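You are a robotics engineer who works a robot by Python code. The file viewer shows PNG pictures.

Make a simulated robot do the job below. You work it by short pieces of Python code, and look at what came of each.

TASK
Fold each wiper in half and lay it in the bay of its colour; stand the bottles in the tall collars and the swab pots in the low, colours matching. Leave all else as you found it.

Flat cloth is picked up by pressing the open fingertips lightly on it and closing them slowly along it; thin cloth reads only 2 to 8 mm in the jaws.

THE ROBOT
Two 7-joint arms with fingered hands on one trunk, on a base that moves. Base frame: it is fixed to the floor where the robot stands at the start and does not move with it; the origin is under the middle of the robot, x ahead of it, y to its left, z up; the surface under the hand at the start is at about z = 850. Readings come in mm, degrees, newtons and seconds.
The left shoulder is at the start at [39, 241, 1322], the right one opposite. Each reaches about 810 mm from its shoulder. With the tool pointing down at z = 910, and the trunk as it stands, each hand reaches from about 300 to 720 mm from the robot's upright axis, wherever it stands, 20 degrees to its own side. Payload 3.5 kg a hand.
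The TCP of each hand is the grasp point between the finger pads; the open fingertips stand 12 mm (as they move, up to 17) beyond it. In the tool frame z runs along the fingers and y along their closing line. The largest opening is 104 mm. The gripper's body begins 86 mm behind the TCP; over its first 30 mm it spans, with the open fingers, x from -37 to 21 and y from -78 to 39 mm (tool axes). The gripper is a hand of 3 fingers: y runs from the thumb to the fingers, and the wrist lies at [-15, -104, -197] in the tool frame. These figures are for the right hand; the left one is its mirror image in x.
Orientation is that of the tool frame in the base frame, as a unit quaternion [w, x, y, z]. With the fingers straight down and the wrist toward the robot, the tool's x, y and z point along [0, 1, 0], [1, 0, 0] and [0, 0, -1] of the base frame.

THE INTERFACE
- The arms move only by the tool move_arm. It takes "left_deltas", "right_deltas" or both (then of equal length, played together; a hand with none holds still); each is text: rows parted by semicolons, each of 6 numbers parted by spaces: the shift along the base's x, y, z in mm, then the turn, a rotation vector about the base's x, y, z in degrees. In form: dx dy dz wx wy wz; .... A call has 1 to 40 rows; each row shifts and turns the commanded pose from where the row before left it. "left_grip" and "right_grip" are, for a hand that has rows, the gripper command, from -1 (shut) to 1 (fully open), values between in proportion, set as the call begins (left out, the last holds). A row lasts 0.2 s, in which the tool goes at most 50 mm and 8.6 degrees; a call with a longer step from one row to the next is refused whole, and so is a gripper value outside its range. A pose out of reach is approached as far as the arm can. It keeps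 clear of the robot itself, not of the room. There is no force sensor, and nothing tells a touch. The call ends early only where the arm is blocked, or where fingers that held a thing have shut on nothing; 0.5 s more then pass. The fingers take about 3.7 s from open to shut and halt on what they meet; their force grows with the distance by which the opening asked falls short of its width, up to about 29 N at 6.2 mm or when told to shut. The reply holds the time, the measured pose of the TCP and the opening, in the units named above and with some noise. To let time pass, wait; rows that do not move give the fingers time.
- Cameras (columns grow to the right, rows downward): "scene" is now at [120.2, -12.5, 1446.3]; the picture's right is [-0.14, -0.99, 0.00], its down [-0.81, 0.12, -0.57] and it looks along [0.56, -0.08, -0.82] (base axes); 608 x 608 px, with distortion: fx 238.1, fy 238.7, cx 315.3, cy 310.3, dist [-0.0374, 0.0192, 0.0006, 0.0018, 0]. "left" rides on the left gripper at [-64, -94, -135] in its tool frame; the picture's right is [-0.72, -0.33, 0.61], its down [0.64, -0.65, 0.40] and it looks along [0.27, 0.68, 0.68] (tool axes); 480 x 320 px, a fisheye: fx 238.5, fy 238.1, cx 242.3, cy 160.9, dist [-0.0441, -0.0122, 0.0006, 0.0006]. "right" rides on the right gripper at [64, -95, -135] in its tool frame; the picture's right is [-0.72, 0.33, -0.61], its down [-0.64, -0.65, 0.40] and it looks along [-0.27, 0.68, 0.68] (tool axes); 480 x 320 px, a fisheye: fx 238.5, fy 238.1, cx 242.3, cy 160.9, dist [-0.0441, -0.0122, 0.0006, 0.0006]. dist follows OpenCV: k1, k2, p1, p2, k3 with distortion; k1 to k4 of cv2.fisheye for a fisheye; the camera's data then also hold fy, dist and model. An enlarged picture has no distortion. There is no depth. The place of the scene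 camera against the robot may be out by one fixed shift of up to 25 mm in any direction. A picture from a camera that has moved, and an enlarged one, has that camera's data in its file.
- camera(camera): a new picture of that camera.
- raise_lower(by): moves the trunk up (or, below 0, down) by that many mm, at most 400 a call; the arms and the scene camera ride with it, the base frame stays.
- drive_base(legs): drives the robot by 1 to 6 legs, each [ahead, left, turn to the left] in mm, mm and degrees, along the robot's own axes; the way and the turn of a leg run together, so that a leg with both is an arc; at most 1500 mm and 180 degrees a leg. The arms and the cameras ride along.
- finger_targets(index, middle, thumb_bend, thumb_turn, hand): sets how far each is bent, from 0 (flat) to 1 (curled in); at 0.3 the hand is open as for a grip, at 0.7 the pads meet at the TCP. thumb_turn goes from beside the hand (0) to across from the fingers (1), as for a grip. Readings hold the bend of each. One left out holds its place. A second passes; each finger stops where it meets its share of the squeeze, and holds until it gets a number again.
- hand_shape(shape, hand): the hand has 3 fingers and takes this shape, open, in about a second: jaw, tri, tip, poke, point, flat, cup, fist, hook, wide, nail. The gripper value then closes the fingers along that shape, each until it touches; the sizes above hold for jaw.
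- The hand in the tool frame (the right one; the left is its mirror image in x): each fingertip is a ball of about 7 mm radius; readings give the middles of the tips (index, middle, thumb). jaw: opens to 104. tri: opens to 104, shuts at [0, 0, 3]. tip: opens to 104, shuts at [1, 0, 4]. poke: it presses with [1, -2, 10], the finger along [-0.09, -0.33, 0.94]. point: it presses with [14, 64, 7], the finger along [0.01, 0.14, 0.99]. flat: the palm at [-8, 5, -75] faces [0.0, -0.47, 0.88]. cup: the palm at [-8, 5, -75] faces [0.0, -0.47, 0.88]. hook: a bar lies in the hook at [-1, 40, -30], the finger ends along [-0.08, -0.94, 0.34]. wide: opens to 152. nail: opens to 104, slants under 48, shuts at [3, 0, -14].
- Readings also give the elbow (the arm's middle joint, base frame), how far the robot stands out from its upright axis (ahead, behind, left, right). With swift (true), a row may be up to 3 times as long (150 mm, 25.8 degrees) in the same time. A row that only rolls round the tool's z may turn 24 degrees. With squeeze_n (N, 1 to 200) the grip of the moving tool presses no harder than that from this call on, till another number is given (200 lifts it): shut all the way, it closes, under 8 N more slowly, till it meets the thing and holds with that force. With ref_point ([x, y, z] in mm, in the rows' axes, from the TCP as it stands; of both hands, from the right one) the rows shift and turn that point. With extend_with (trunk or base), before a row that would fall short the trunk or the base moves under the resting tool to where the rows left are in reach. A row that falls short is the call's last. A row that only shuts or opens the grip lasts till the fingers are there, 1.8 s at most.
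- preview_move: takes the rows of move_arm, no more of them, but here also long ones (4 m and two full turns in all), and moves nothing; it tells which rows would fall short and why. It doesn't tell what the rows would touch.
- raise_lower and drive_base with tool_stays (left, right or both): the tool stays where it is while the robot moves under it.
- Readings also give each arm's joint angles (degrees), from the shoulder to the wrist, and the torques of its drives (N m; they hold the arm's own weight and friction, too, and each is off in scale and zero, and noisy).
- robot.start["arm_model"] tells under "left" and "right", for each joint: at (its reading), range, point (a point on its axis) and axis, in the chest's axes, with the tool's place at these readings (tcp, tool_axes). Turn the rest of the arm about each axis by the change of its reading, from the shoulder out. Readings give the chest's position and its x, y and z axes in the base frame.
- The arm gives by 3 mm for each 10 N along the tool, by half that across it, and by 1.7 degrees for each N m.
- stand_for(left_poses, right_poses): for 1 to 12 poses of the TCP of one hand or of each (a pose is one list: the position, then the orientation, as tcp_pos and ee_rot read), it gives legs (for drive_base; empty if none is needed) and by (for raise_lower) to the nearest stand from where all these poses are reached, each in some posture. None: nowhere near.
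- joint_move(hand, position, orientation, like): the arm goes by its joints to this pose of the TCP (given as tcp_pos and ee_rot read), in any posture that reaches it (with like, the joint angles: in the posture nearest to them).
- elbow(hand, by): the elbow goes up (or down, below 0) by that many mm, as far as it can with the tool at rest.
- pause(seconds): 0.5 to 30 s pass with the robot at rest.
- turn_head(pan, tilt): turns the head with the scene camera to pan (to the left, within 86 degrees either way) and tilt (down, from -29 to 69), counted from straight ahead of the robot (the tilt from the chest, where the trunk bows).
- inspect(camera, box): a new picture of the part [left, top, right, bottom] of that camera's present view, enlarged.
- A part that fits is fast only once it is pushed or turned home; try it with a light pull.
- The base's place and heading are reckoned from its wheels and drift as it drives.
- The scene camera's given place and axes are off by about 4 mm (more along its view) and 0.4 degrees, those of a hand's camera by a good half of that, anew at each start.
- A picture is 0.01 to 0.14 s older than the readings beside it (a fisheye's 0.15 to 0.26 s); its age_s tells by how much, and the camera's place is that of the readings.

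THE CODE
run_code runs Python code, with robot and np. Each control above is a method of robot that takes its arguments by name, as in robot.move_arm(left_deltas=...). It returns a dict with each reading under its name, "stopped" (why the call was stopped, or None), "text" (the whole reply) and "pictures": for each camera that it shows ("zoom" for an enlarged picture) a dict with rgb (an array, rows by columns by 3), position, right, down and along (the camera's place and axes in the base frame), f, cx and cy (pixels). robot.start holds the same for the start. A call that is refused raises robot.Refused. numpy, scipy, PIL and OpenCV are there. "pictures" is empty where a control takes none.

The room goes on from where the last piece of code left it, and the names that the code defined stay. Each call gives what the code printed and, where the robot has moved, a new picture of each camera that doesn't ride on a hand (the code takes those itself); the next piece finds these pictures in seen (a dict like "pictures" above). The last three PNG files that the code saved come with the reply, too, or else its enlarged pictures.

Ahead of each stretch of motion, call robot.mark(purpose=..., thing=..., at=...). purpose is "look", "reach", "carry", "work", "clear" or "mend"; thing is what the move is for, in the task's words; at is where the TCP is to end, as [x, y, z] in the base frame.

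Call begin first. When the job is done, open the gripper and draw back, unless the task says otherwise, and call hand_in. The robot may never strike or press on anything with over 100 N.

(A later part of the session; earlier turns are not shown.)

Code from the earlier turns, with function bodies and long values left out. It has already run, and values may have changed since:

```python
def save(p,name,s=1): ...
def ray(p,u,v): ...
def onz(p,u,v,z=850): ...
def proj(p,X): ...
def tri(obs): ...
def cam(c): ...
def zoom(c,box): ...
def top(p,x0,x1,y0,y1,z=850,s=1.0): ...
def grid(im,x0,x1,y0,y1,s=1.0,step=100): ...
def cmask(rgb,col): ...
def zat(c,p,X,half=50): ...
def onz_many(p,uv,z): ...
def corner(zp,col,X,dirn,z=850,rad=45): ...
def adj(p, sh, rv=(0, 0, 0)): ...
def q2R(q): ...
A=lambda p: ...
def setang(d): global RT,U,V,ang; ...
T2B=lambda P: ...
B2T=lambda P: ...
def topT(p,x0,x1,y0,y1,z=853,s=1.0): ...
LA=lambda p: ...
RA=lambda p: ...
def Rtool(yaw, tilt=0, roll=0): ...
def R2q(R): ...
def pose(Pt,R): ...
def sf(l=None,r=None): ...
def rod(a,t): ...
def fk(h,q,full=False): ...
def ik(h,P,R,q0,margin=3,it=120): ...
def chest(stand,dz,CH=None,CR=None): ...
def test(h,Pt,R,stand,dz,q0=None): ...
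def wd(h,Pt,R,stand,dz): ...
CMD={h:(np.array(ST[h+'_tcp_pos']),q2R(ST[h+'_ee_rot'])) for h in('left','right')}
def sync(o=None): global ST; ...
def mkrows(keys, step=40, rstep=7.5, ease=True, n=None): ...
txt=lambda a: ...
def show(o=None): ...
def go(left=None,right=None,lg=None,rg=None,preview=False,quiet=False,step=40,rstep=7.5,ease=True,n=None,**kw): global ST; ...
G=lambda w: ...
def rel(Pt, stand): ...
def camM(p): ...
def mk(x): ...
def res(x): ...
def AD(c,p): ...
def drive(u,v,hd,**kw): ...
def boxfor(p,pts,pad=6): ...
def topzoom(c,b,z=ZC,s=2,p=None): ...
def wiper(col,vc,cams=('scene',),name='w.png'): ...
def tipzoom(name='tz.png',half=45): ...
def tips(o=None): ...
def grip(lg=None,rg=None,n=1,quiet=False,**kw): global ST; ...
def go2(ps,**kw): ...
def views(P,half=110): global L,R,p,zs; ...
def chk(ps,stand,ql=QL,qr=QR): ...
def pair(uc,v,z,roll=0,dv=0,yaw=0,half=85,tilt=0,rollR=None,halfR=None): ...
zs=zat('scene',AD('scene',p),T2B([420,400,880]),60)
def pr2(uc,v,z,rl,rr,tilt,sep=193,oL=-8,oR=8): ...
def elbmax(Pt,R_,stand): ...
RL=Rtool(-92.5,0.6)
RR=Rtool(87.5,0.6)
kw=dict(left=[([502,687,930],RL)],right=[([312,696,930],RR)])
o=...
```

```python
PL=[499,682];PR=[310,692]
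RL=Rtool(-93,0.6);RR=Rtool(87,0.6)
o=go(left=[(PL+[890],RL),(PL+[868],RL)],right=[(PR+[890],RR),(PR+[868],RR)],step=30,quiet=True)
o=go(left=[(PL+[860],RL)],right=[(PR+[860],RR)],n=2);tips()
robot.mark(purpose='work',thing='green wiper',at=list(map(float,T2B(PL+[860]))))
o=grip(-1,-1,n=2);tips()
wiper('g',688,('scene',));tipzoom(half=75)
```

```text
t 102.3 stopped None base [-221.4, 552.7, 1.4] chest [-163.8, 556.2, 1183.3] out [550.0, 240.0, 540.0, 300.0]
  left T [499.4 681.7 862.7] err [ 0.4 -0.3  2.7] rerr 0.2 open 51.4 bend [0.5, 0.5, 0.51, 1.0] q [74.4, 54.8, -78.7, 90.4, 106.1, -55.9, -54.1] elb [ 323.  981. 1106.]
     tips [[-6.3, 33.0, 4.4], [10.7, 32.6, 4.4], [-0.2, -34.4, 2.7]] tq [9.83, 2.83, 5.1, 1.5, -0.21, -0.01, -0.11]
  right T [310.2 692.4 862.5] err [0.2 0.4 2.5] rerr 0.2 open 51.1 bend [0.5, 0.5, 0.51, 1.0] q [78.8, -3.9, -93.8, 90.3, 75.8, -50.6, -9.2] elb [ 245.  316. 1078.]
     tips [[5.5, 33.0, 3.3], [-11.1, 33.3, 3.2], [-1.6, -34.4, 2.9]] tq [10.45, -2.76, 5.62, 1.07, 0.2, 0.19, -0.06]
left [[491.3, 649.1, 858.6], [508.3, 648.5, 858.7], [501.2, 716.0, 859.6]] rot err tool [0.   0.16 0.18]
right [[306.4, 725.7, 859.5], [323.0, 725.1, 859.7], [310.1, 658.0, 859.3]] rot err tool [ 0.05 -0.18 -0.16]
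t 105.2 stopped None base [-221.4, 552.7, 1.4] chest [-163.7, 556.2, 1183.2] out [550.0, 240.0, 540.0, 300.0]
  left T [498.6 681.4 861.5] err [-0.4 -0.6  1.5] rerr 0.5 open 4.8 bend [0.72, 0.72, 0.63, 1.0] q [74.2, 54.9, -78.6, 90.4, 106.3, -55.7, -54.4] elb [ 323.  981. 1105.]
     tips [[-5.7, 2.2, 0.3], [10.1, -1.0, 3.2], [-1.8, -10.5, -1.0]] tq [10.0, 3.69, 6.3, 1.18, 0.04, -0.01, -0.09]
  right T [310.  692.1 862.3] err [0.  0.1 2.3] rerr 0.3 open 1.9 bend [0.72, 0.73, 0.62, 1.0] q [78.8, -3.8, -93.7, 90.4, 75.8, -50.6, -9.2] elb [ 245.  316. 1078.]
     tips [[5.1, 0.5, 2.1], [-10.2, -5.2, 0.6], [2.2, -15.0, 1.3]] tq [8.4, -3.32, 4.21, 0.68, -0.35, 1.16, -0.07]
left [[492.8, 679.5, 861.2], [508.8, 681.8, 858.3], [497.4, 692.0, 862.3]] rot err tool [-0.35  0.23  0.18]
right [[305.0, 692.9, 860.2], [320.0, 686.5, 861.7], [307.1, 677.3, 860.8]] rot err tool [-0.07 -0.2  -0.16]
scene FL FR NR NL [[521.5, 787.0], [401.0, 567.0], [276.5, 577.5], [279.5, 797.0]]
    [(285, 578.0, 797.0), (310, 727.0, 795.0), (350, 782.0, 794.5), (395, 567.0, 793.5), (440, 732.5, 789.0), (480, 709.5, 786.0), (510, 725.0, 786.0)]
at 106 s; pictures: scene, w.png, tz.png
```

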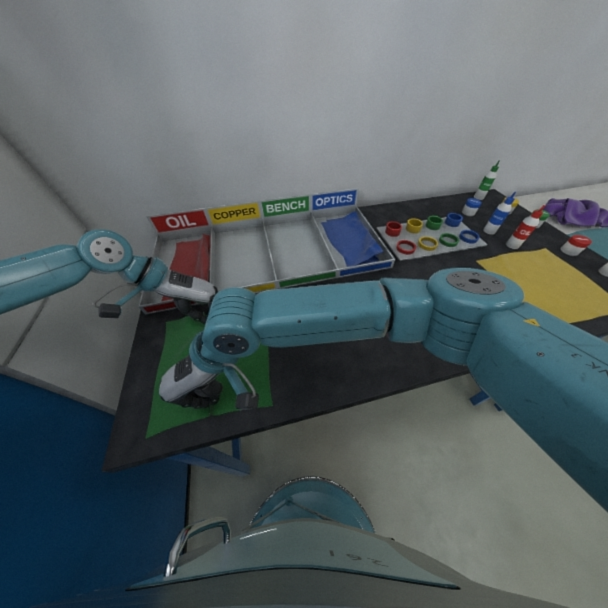

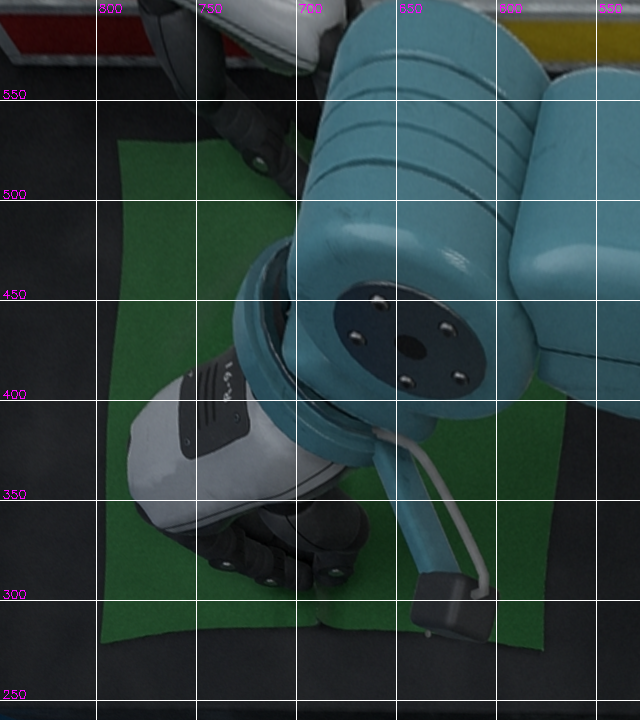

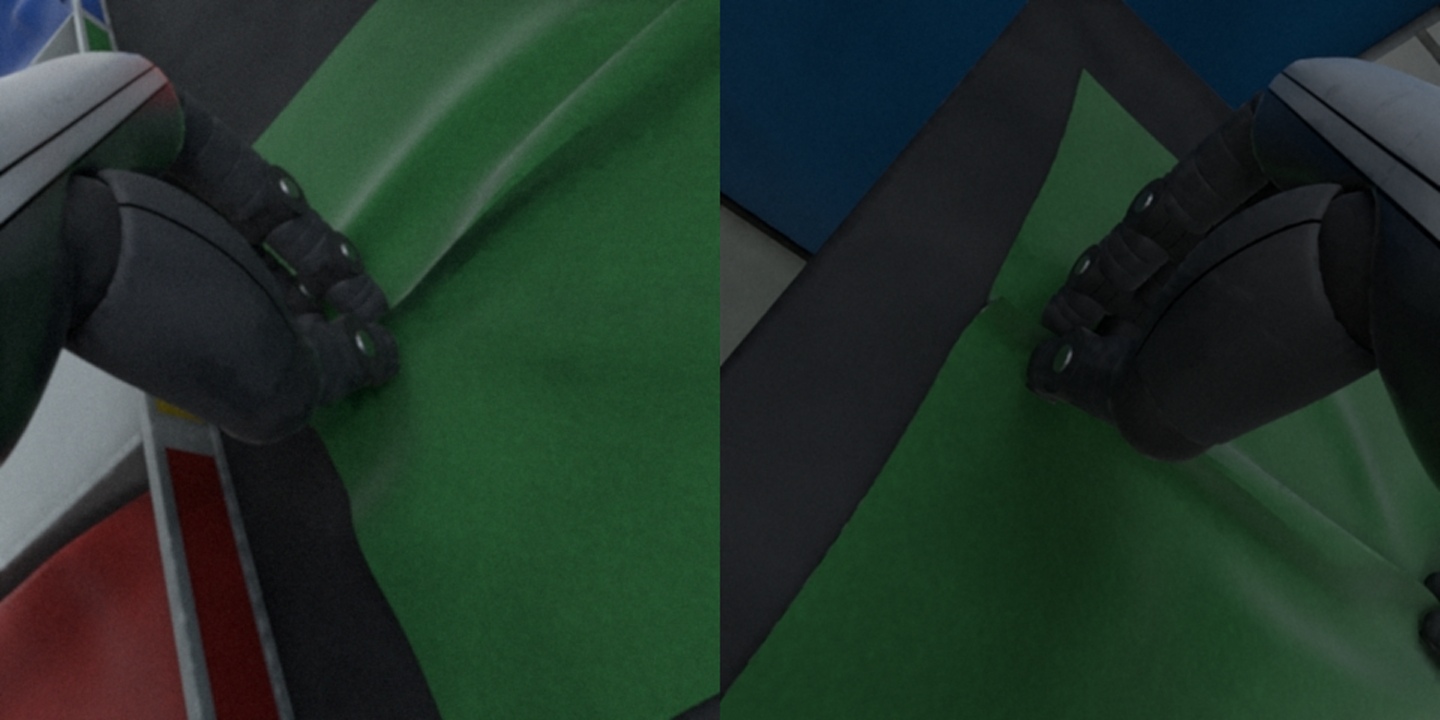

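```python
robot.mark(purpose='work',thing='green wiper',at=list(map(float,T2B([499,682,1000]))))
o=go(left=[(PL+[895],RL)],right=[(PR+[895],RR)],step=9);tipzoom(half=75)
```

```text
t 107.4 stopped None base [-221.4, 552.7, 1.4] chest [-163.2, 556.6, 1183.1] out [550.0, 240.0, 540.0, 300.0]
  left T [498.6 682.1 894.7] err [-0.4  0.1 -0.3] rerr 0.3 open 0.0 bend [0.71, 0.73, 0.65, 1.0] q [77.1, 56.2, -77.0, 92.9, 106.6, -59.2, -51.1] elb [ 323.  987. 1117.]
     tips [[-5.9, 0.2, 2.8], [10.8, -5.4, 1.8], [-2.4, -12.9, 2.1]] tq [11.62, 3.42, 6.6, 1.64, 0.31, 0.18, -0.01]
  right T [310.2 692.4 895.7] err [0.2 0.4 0.7] rerr 0.3 open 0.0 bend [0.71, 0.74, 0.63, 1.0] q [81.8, -3.7, -90.8, 92.9, 77.7, -53.6, -7.2] elb [ 250.  314. 1094.]
     tips [[4.2, -0.5, 3.7], [-10.3, -5.4, 0.9], [1.6, -15.5, 2.7]] tq [11.39, -2.47, 7.4, 1.56, 0.28, 0.52, 0.0]
at 108 s; pictures: scene, tz.png
```

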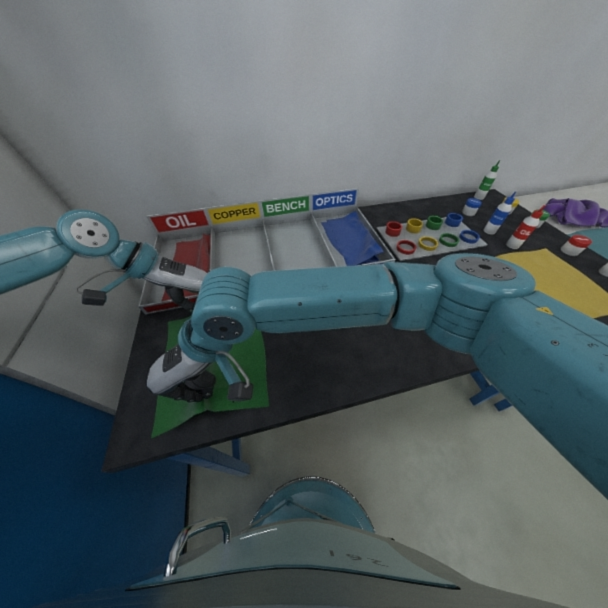

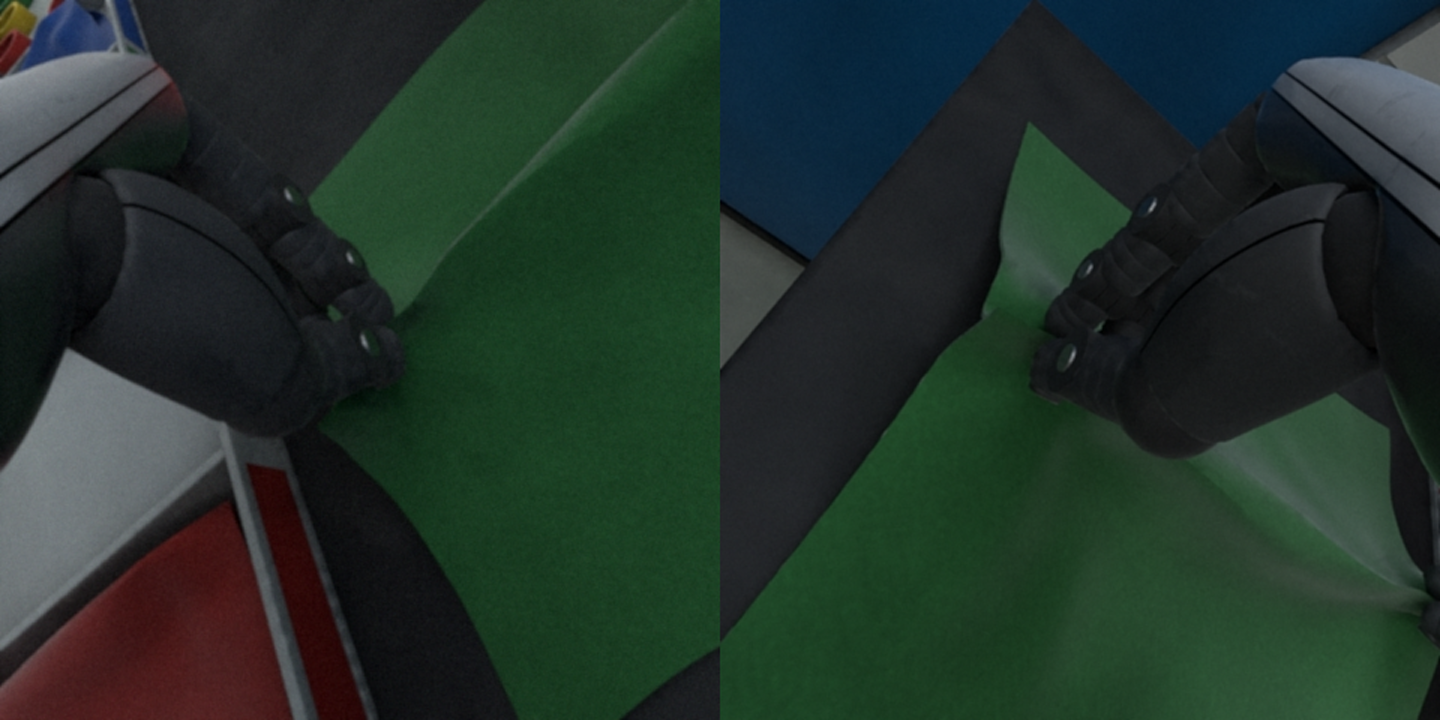

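```python
o=go(left=[([500,679,1030],RL)],right=[([310,695,1030],RR)],step=16)
views([400,690,950],110)
```

```text
t 112.1 stopped None base [-221.4, 552.7, 1.4] chest [-163.1, 556.5, 1183.0] out [550.0, 240.0, 550.0, 300.0]
  left T [ 499.5  678.5 1029.9] err [-0.5 -0.5 -0.1] rerr 0.3 open 0.0 bend [0.71, 0.73, 0.65, 1.0] q [92.6, 56.4, -73.4, 94.7, 112.2, -72.9, -41.5] elb [ 333.  985. 1169.]
     tips [[-5.3, 0.6, 3.4], [10.8, -5.4, 1.8], [-2.4, -12.9, 2.1]] tq [11.48, 1.01, 6.84, 0.89, 0.28, 0.19, 0.04]
  right T [ 310.1  695.2 1030.3] err [0.1 0.2 0.3] rerr 0.2 open 0.0 bend [0.72, 0.74, 0.64, 1.0] q [103.7, -4.4, -86.2, 94.4, 97.7, -55.3, -3.9] elb [ 261.  315. 1209.]
     tips [[5.4, -0.8, 3.1], [-10.3, -5.4, 0.9], [0.8, -14.7, 1.9]] tq [11.79, 0.2, 7.95, -0.09, 0.25, 0.52, 0.06]
at 113 s; pictures: scene, LR.png, sz.png
```

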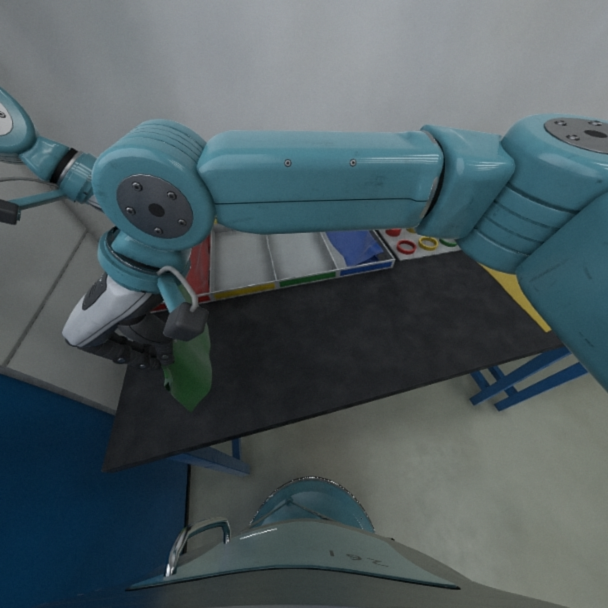

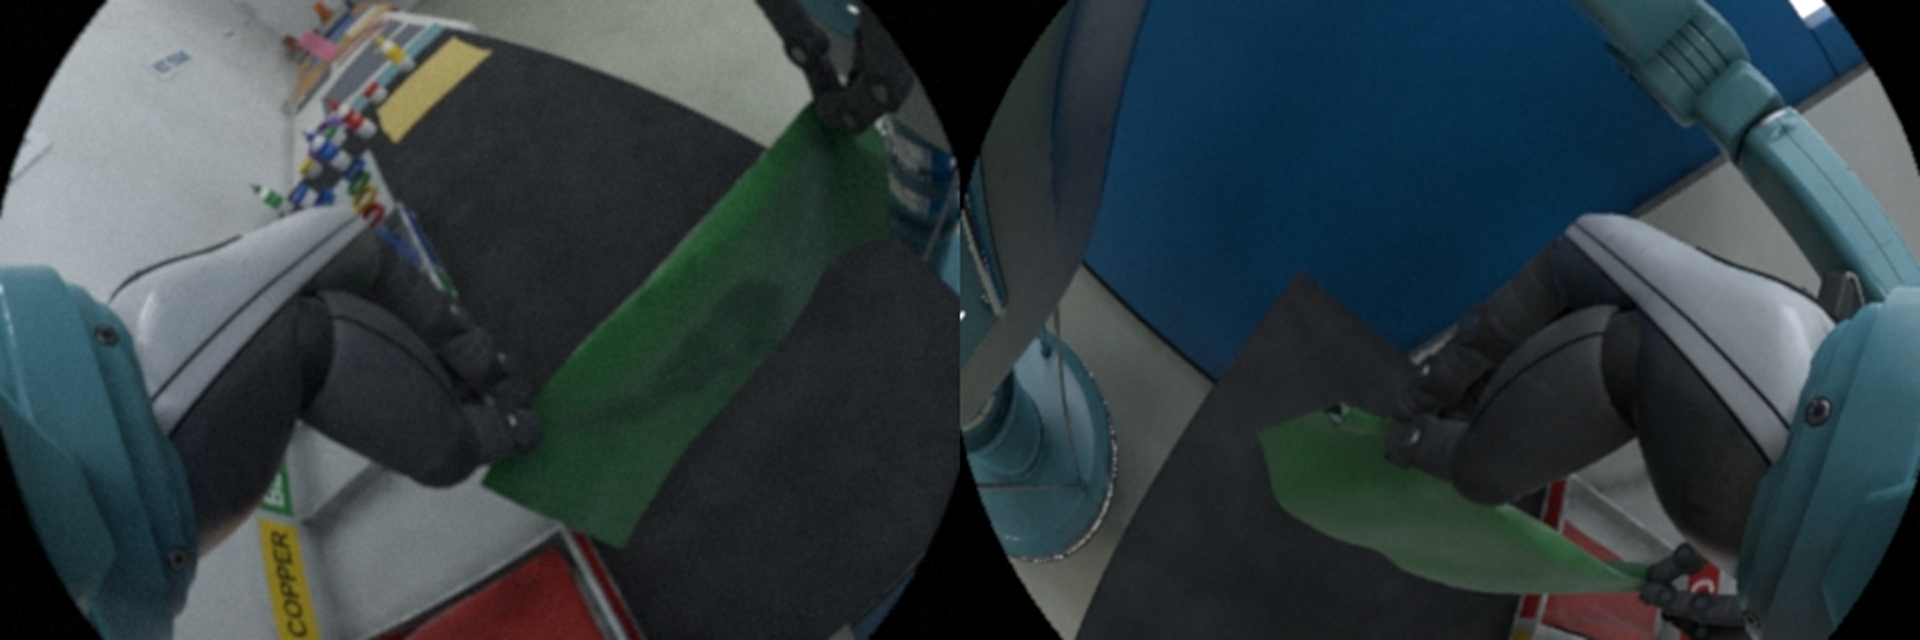

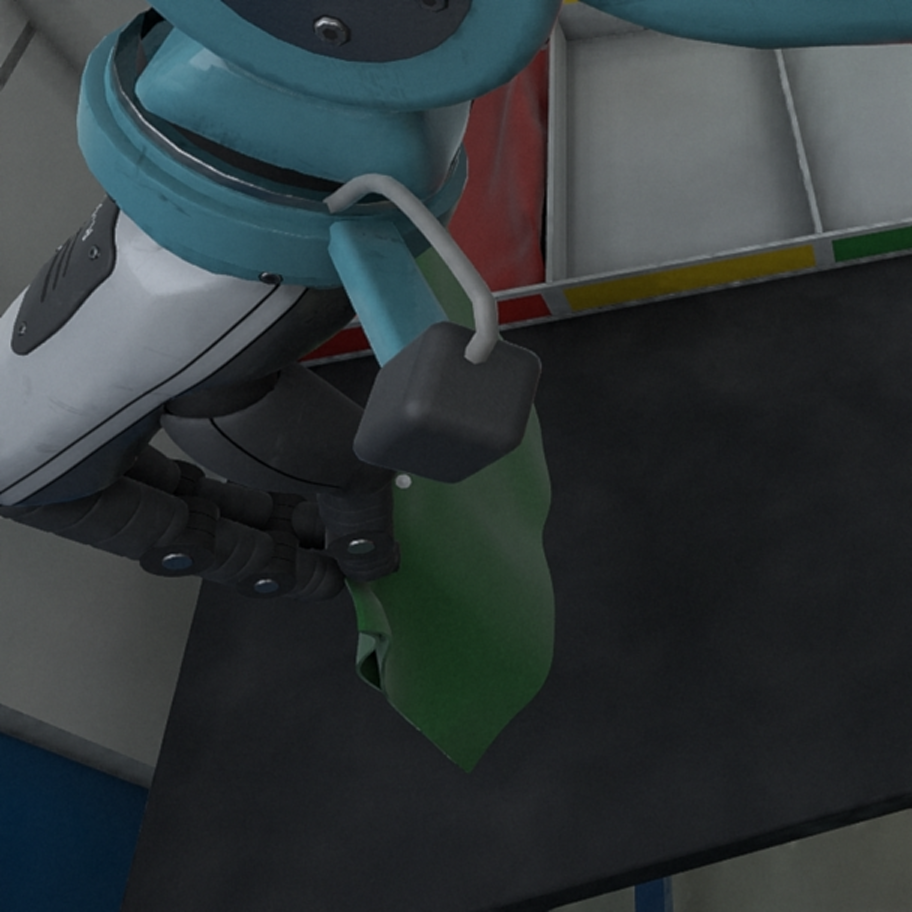

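```python
for stand in((48,405,-15.5),(48,430,-15.5)):
    print(chk([pr2(702,528,1005,23,15,20,189),pr2(702,404,900,25,14,10,189)],stand))
robot.mark(purpose='carry',thing='green wiper',at=list(map(float,T2B([797,397,900]))))
o=drive(48,415,-15.5)
b=(530,900,250,700);im,zp=topzoom('scene',b,z=883);im2=topT(AD('left',cam('left')),*b,z=883,s=2)
save(np.hstack([grid(im,*b,s=2,step=50),grid(im2,*b,s=2,step=50)]),'tray.png')
```

```text
L 558 e0 elb v652 | R 564 e0 j2 -19  ||  L 573 e0 elb v580 | R 547 e0 j2 -3
L 562 e0 elb v659 | R 554 e0 j2 -13  ||  L 580 e0 elb v573 | R 542 e0 j2 1
t 115.1 stopped None base [-64.2, 410.9, 1.6] chest [-16.6, 413.1, 1182.9] out [550.0, 240.0, 550.0, 300.0]
  left T [ 598.5  499.1 1030.1] err [0. 0. 0.] rerr 0.0 open 0.0 bend [0.71, 0.73, 0.65, 1.0] q [92.6, 56.4, -73.4, 94.6, 112.2, -72.9, -41.5] elb [ 431.  806. 1169.]
     tips [[-5.3, 0.6, 3.4], [10.8, -5.4, 1.8], [-2.4, -12.9, 2.1]] tq [11.25, 1.25, 7.1, 0.89, 0.25, 0.33, -0.02]
  right T [ 408.5  515.7 1030.2] err [0. 0. 0.] rerr 0.0 open 0.0 bend [0.72, 0.74, 0.64, 1.0] q [103.7, -4.4, -86.2, 94.4, 97.7, -55.4, -3.9] elb [ 360.  136. 1209.]
     tips [[5.4, -0.8, 3.1], [-10.3, -5.4, 0.9], [1.0, -14.7, 1.1]] tq [11.73, 0.64, 7.55, -0.21, 0.22, 0.6, 0.0]
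stand [ 57.7 411.9   0. ] -15.25
at 115 s; pictures: scene, tray.png
```

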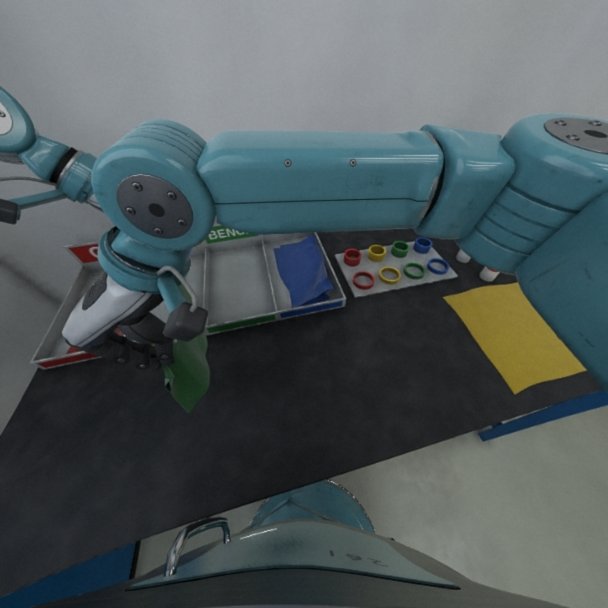

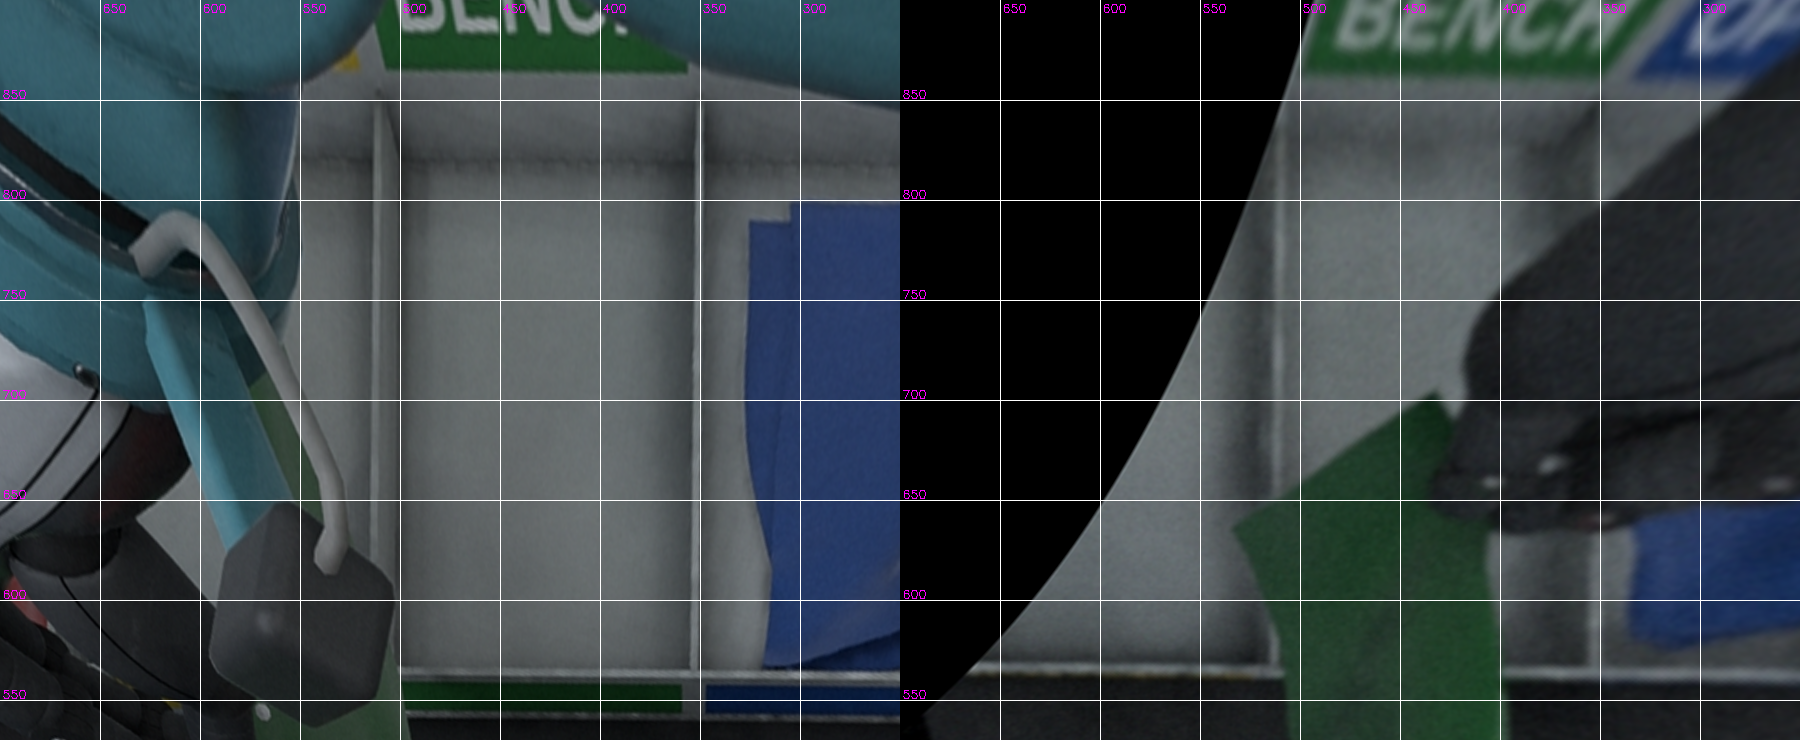

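```python
def p3(uc,v,z,rl,rr,tilt): return pr2(uc,v,z,rl,rr,tilt,189,-8,8)
carry=[p3(620,522,1028,13,8,10),p3(704,530,1005,22,14,20)]
sweep=[p3(705,512,975,22,14,20),p3(705,472,948,23,13,16),p3(705,434,921,24,13,12),p3(705,403,900,24,12,10)]
o=go2(carry+sweep,preview=True,step=30)
if 'every row' in o['text']:
    o=go2(carry,step=25,rstep=5)
    if not o['stopped'] and max(np.linalg.norm(np.array(o[h+'_tcp_pos'])-CMD[h][0]) for h in CMD)<4:
        o=go2(sweep,step=15,rstep=4);tips()
    views([704,432,870],70)
    b=(530,880,310,560);save(grid(topT(AD('scene',zs),*b,z=855,s=2.5),*b,s=2.5,step=50),'bay.png')
```

```text
14 rows: every row is in reach
left fingertips at the last pose, as now bent (base frame): [[647.0, 609.0, 895.0], [660.0, 618.0, 903.0], [646.0, 623.0, 900.0]]
right fingertips at the last pose, as now bent (base frame): [[460.0, 569.0, 896.0], [476.0, 568.0, 900.0], [468.0, 558.0, 895.0]]
t 119.7 stopped None base [-63.8, 410.5, 1.6] chest [-16.3, 413.1, 1182.8] out [710.0, 240.0, 430.0, 310.0]
  left T [ 798.7  522.6 1004.8] err [ 0.2  0.6 -0.2] rerr 0.2 open 0.0 bend [0.71, 0.73, 0.65, 1.0] q [98.7, 29.2, -80.0, 45.0, 89.9, -72.4, -70.5] elb [ 486.  673. 1186.]
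     tips [[-5.3, 0.6, 3.4], [10.8, -5.4, 1.8], [-2.4, -11.5, 2.1]] tq [15.34, 1.02, 5.31, 1.41, -0.15, 0.43, -0.04]
  right T [ 609.5  538.2 1004.8] err [-0.   0.2 -0.2] rerr 0.2 open 0.0 bend [0.72, 0.74, 0.64, 1.0] q [90.9, -16.2, -81.3, 44.7, 116.4, -45.6, -63.5] elb [ 360.  197. 1147.]
     tips [[6.3, -2.2, 2.8], [-10.3, -5.4, 0.9], [0.0, -13.0, 1.8]] tq [14.26, -0.94, 5.58, 1.64, 0.51, 0.52, 0.08]
t 122.9 stopped None base [-63.8, 410.5, 1.6] chest [-16.6, 413.2, 1183.3] out [750.0, 240.0, 340.0, 300.0]
  left T [799.1 395.2 899.6] err [-0.4  0.2 -0.4] rerr 0.4 open 0.0 bend [0.71, 0.73, 0.65, 1.0] q [86.8, 12.4, -74.7, 29.6, 89.3, -55.2, -73.8] elb [ 481.  586. 1127.]
     tips [[-5.3, 0.6, 3.4], [10.8, -4.0, 2.4], [-2.4, -11.5, 2.1]] tq [16.05, 1.57, 4.16, 2.15, 0.08, 0.31, -0.04]
  right T [610.9 410.7 899.7] err [ 0.4 -0.3 -0.3] rerr 0.3 open 0.0 bend [0.72, 0.74, 0.64, 1.0] q [83.9, -1.6, -85.8, 52.5, 112.6, -49.7, -69.5] elb [ 351.  121. 1107.]
     tips [[6.3, -2.2, 2.8], [-10.3, -5.4, 0.9], [0.0, -13.0, 1.8]] tq [15.21, -2.29, 6.08, 1.37, 0.58, 0.28, 0.09]
left [[795.6, 395.6, 894.3], [809.9, 398.8, 902.5], [797.7, 407.1, 898.8]] rot err tool [ 0.33 -0.14 -0.18]
right [[605.3, 409.2, 895.3], [621.1, 405.1, 900.1], [611.2, 398.2, 895.7]] rot err tool [ 0.15 -0.29 -0.03]
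at 124 s; pictures: scene, LR.png, sz.png, bay.png
```

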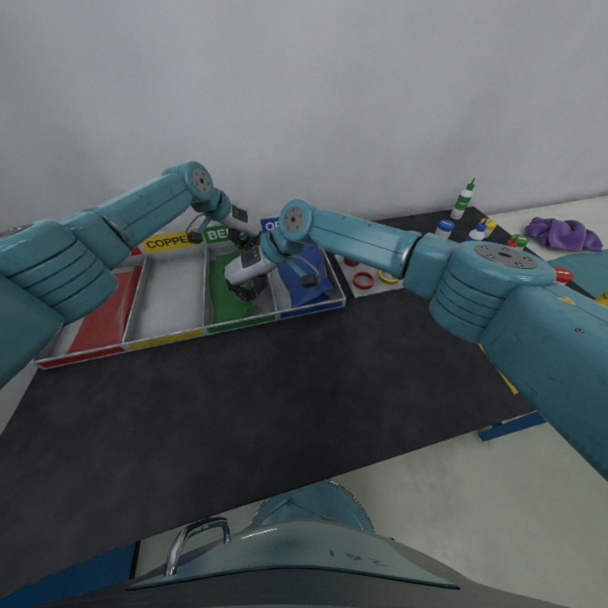

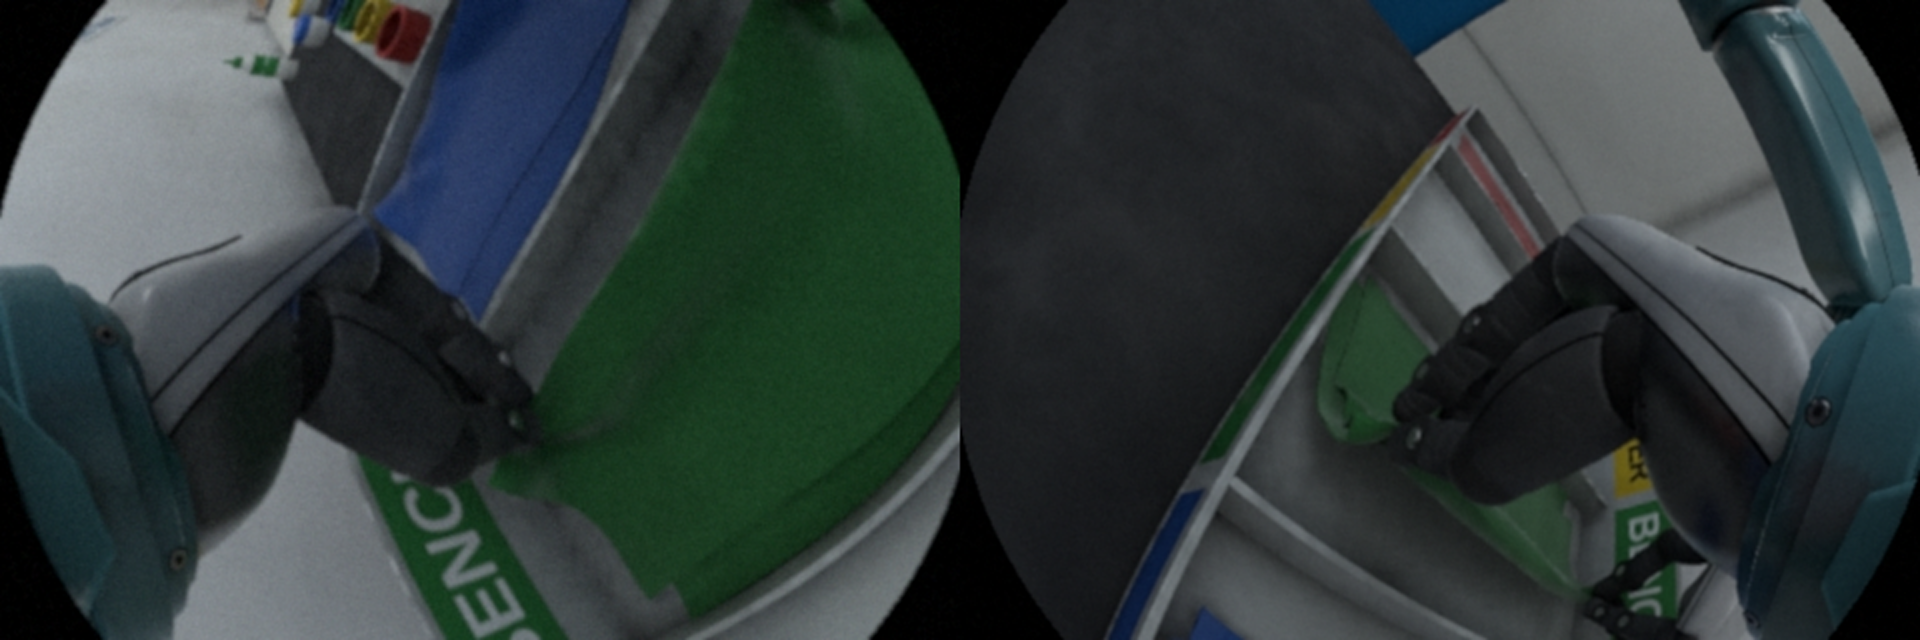

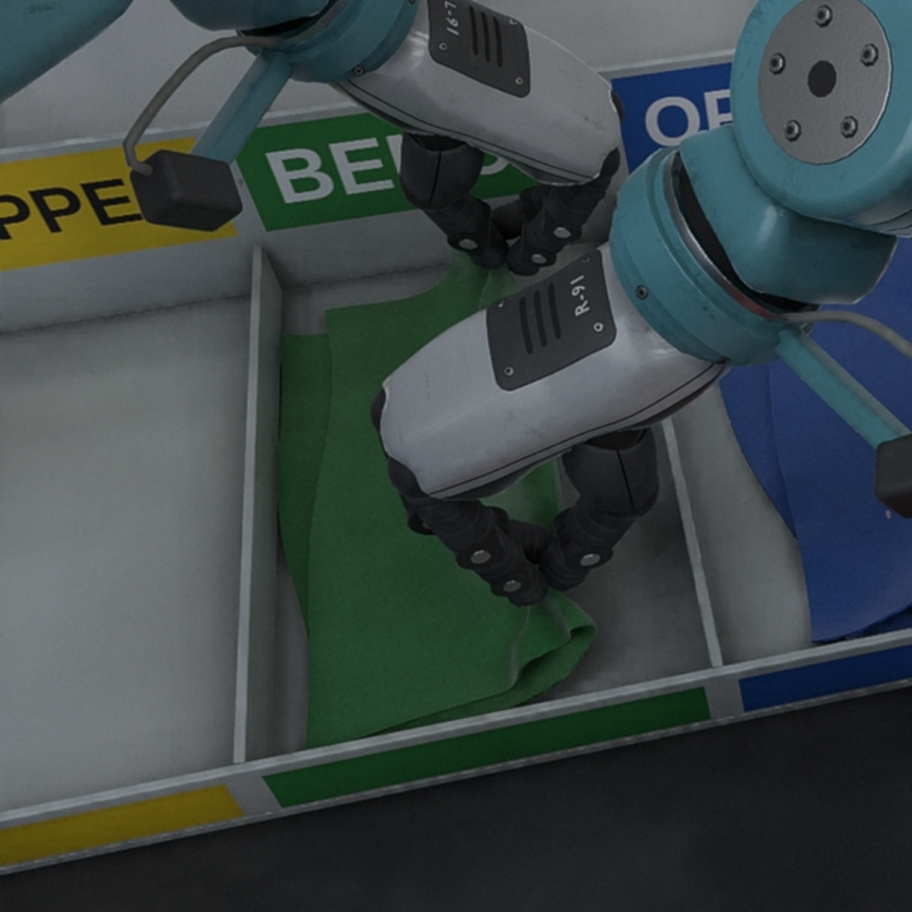

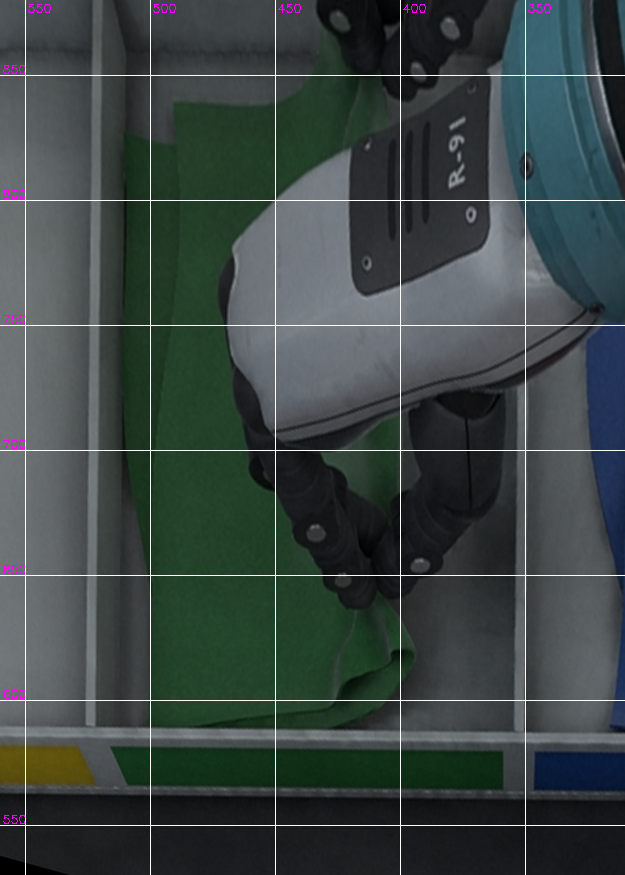

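```python
robot.mark(purpose='clear',thing='green wiper',at=list(map(float,T2B([780,392,965]))))
o=go2([p3(705,398,905,24,12,10)],n=8,ease=False,lg=G(46),rg=G(46),quiet=True)
o=go2([p3(685,398,970,20,10,6)],step=20,quiet=True);views([704,432,870],70)
```

```text
at 128 s; pictures: scene, LR.png, sz.png
```

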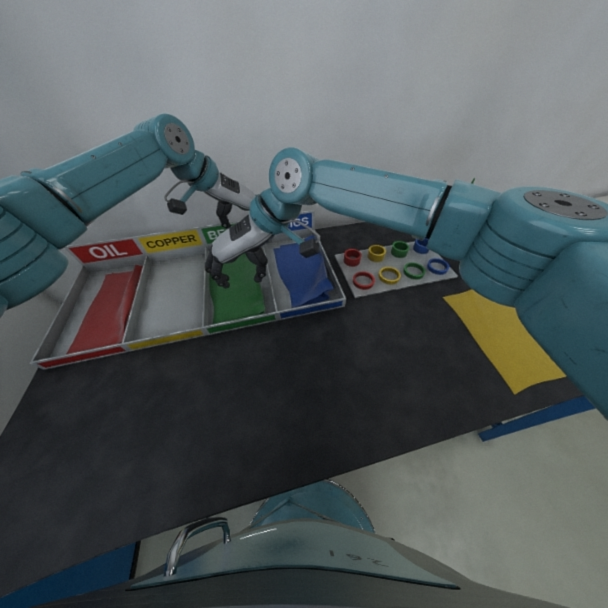

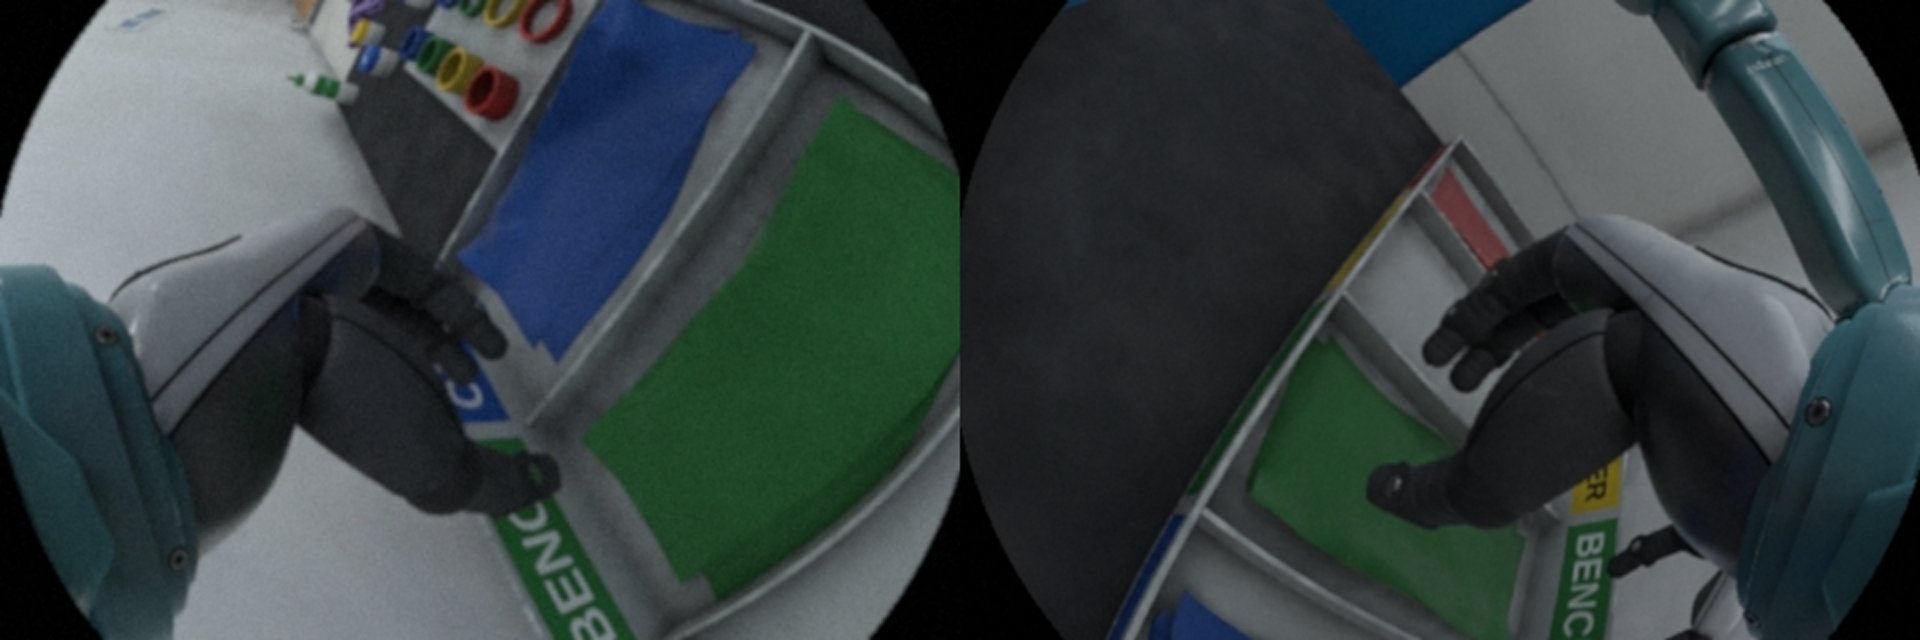

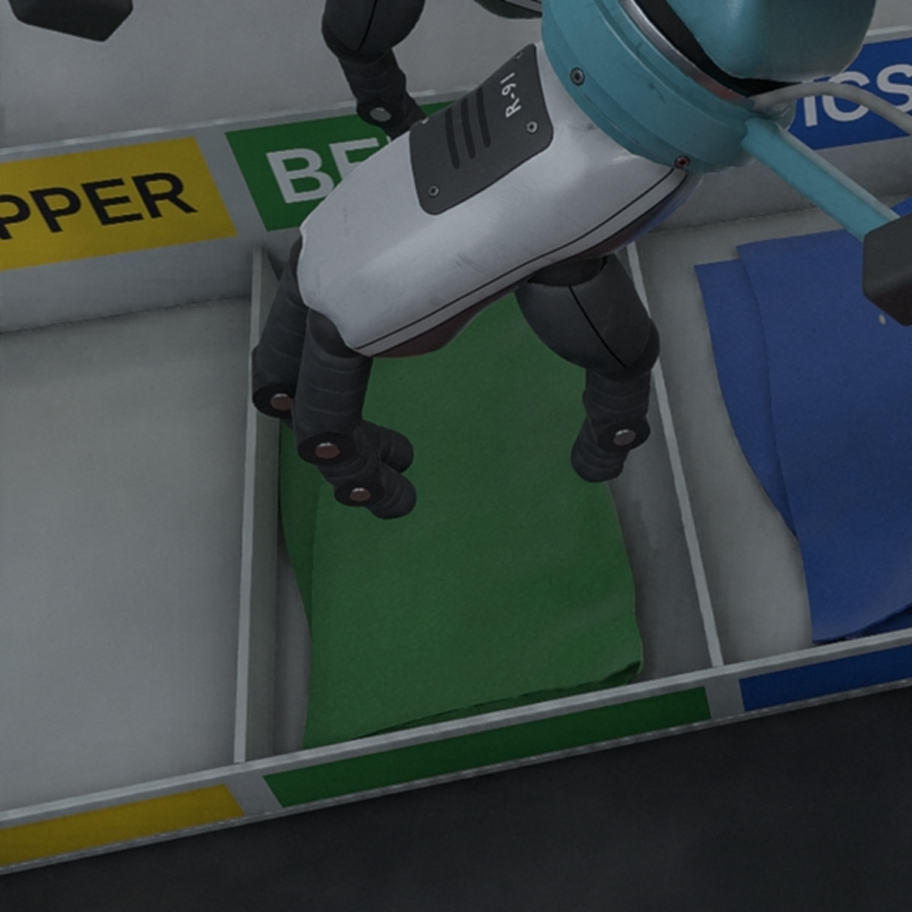

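```python
sync();stand=(48,50,-15.3)
pl,dy=rel([492,-184,965],stand);pr,_=rel([305,-175,965],stand);print(pl,pr,dy)
robot.mark(purpose='reach',thing='yellow wiper',at=list(map(float,T2B([495,-184,860]))))
kw=dict(left=[(pl,Rtool(-92.5+dy,.6))],right=[(pr,Rtool(87.5+dy,.6))])
o=go(**kw,preview=True)
if 'every row' in o['text']:
    o=go(**kw,lg=G(52),rg=G(52),step=35)
    p=cam('scene');zs=zoom('scene',[30,190,370,400]);save(zs,'sz.png',2)
```

```text
[502.13361275 177.75703808 965.        ] [315.12582997 186.59384639 965.        ] 0.049999999999998934
10 rows: every row is in reach
left fingertips at the last pose, as now bent (base frame): [[431.0, 286.0, 961.0], [447.0, 290.0, 961.0], [422.0, 346.0, 961.0]]
right fingertips at the last pose, as now bent (base frame): [[233.0, 298.0, 961.0], [250.0, 302.0, 961.0], [254.0, 240.0, 962.0]]
t 130.9 stopped None base [-63.8, 410.5, 1.6] chest [-16.5, 413.1, 1183.3] out [540.0, 240.0, 320.0, 560.0]
  left T [502.7 177.7 965.2] err [ 0.6 -0.   0.2] rerr 0.4 open 50.3 bend [0.5, 0.5, 0.51, 1.0] q [90.2, 7.7, -82.3, 80.1, 85.3, -57.4, -6.7] elb [ 479.  560. 1141.]
     tips [[-6.7, 33.6, 3.7], [10.9, 33.1, 4.4], [0.7, -33.5, 3.5]] tq [13.58, -0.05, 6.85, 1.27, 0.11, 0.57, -0.03]
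  right T [315.3 186.9 964.5] err [ 0.2  0.3 -0.5] rerr 0.3 open 50.3 bend [0.5, 0.5, 0.51, 1.0] q [99.6, 64.8, -95.9, 134.1, 111.1, -55.7, -41.7] elb [ 141. -129. 1180.]
     tips [[5.0, 33.2, 4.4], [-10.9, 33.1, 2.9], [-0.2, -33.4, 2.9]] tq [7.9, -0.24, 6.11, 0.14, 0.53, 0.33, 0.0]
at 131 s; pictures: scene, sz.png
```

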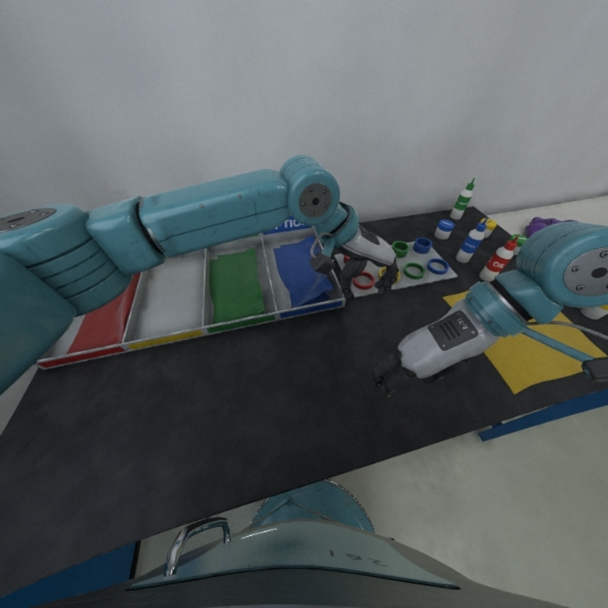

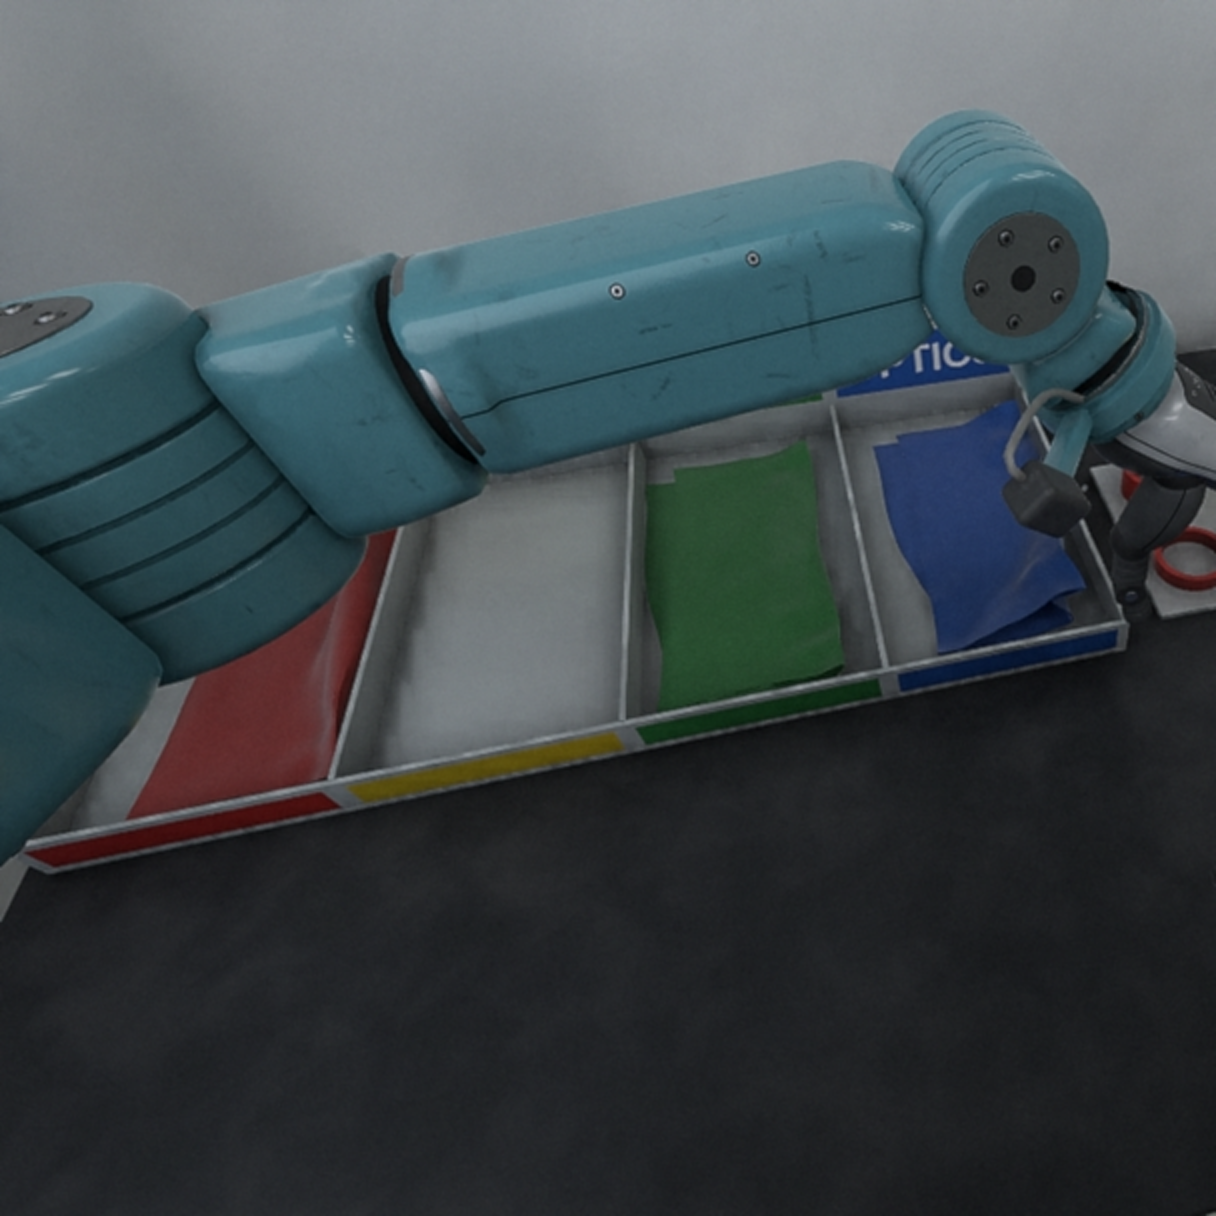

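```python
o=drive(46,50,-15.3)
wiper('y',-182,('scene','left','right'))
```

```text
t 133.4 stopped None base [23.1, 58.8, 1.4] chest [76.8, 59.8, 1183.3] out [540.0, 240.0, 320.0, 560.0]
  left T [ 488.9 -188.8  965.4] err [0. 0. 0.] rerr 0.0 open 50.3 bend [0.5, 0.5, 0.51, 1.0] q [90.1, 7.8, -82.2, 80.2, 85.3, -57.3, -6.8] elb [ 466.  194. 1141.]
     tips [[-6.7, 33.6, 3.7], [10.9, 33.1, 4.4], [0.7, -33.5, 3.5]] tq [13.39, 0.37, 6.92, 2.03, 0.05, 0.43, 0.06]
  right T [ 301.3 -178.5  964.9] err [0. 0. 0.] rerr 0.0 open 50.3 bend [0.5, 0.5, 0.51, 1.0] q [99.6, 64.7, -95.9, 134.1, 111.2, -55.8, -41.4] elb [ 126. -494. 1181.]
     tips [[5.0, 33.2, 4.4], [-10.9, 33.1, 2.9], [-0.2, -33.4, 2.9]] tq [8.29, -0.45, 6.05, 0.27, 0.45, 0.41, -0.02]
stand [39.2 49.6  0. ] -15.45
scene FL FR NR NL [[524.0, -66.5], [516.0, -315.0], [265.0, -304.5], [272.0, -55.5]]
    [(285, -304.5, -57.0), (310, -305.5, -59.0), (350, -165.0, -60.5), (395, -215.0, -62.5), (440, -316.5, -67.0), (480, -314.5, -69.0), (510, -315.0, -67.0)]
left FL FR NR NL [[523.0, -88.0], [514.5, -314.5], [263.5, -306.5], [277.0, -103.5]]
    [(285, -308.0, -98.0), (310, -309.5, -79.0), (350, -315.0, -63.0), (395, -320.5, -65.0), (440, -321.5, -70.0), (480, -319.5, -71.0), (510, -318.0, -78.5)]
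right FL FR NR NL [[521.0, -85.5], [523.5, -217.0], [263.0, -308.0], [272.0, -59.0]]
    [(285, -303.0, -60.0), (310, -288.5, -62.5), (350, -269.0, -63.5), (395, -252.0, -65.0), (440, -238.0, -153.5), (480, -227.5, -117.5), (510, -220.5, -87.5)]
at 133 s; pictures: scene, w.png
```

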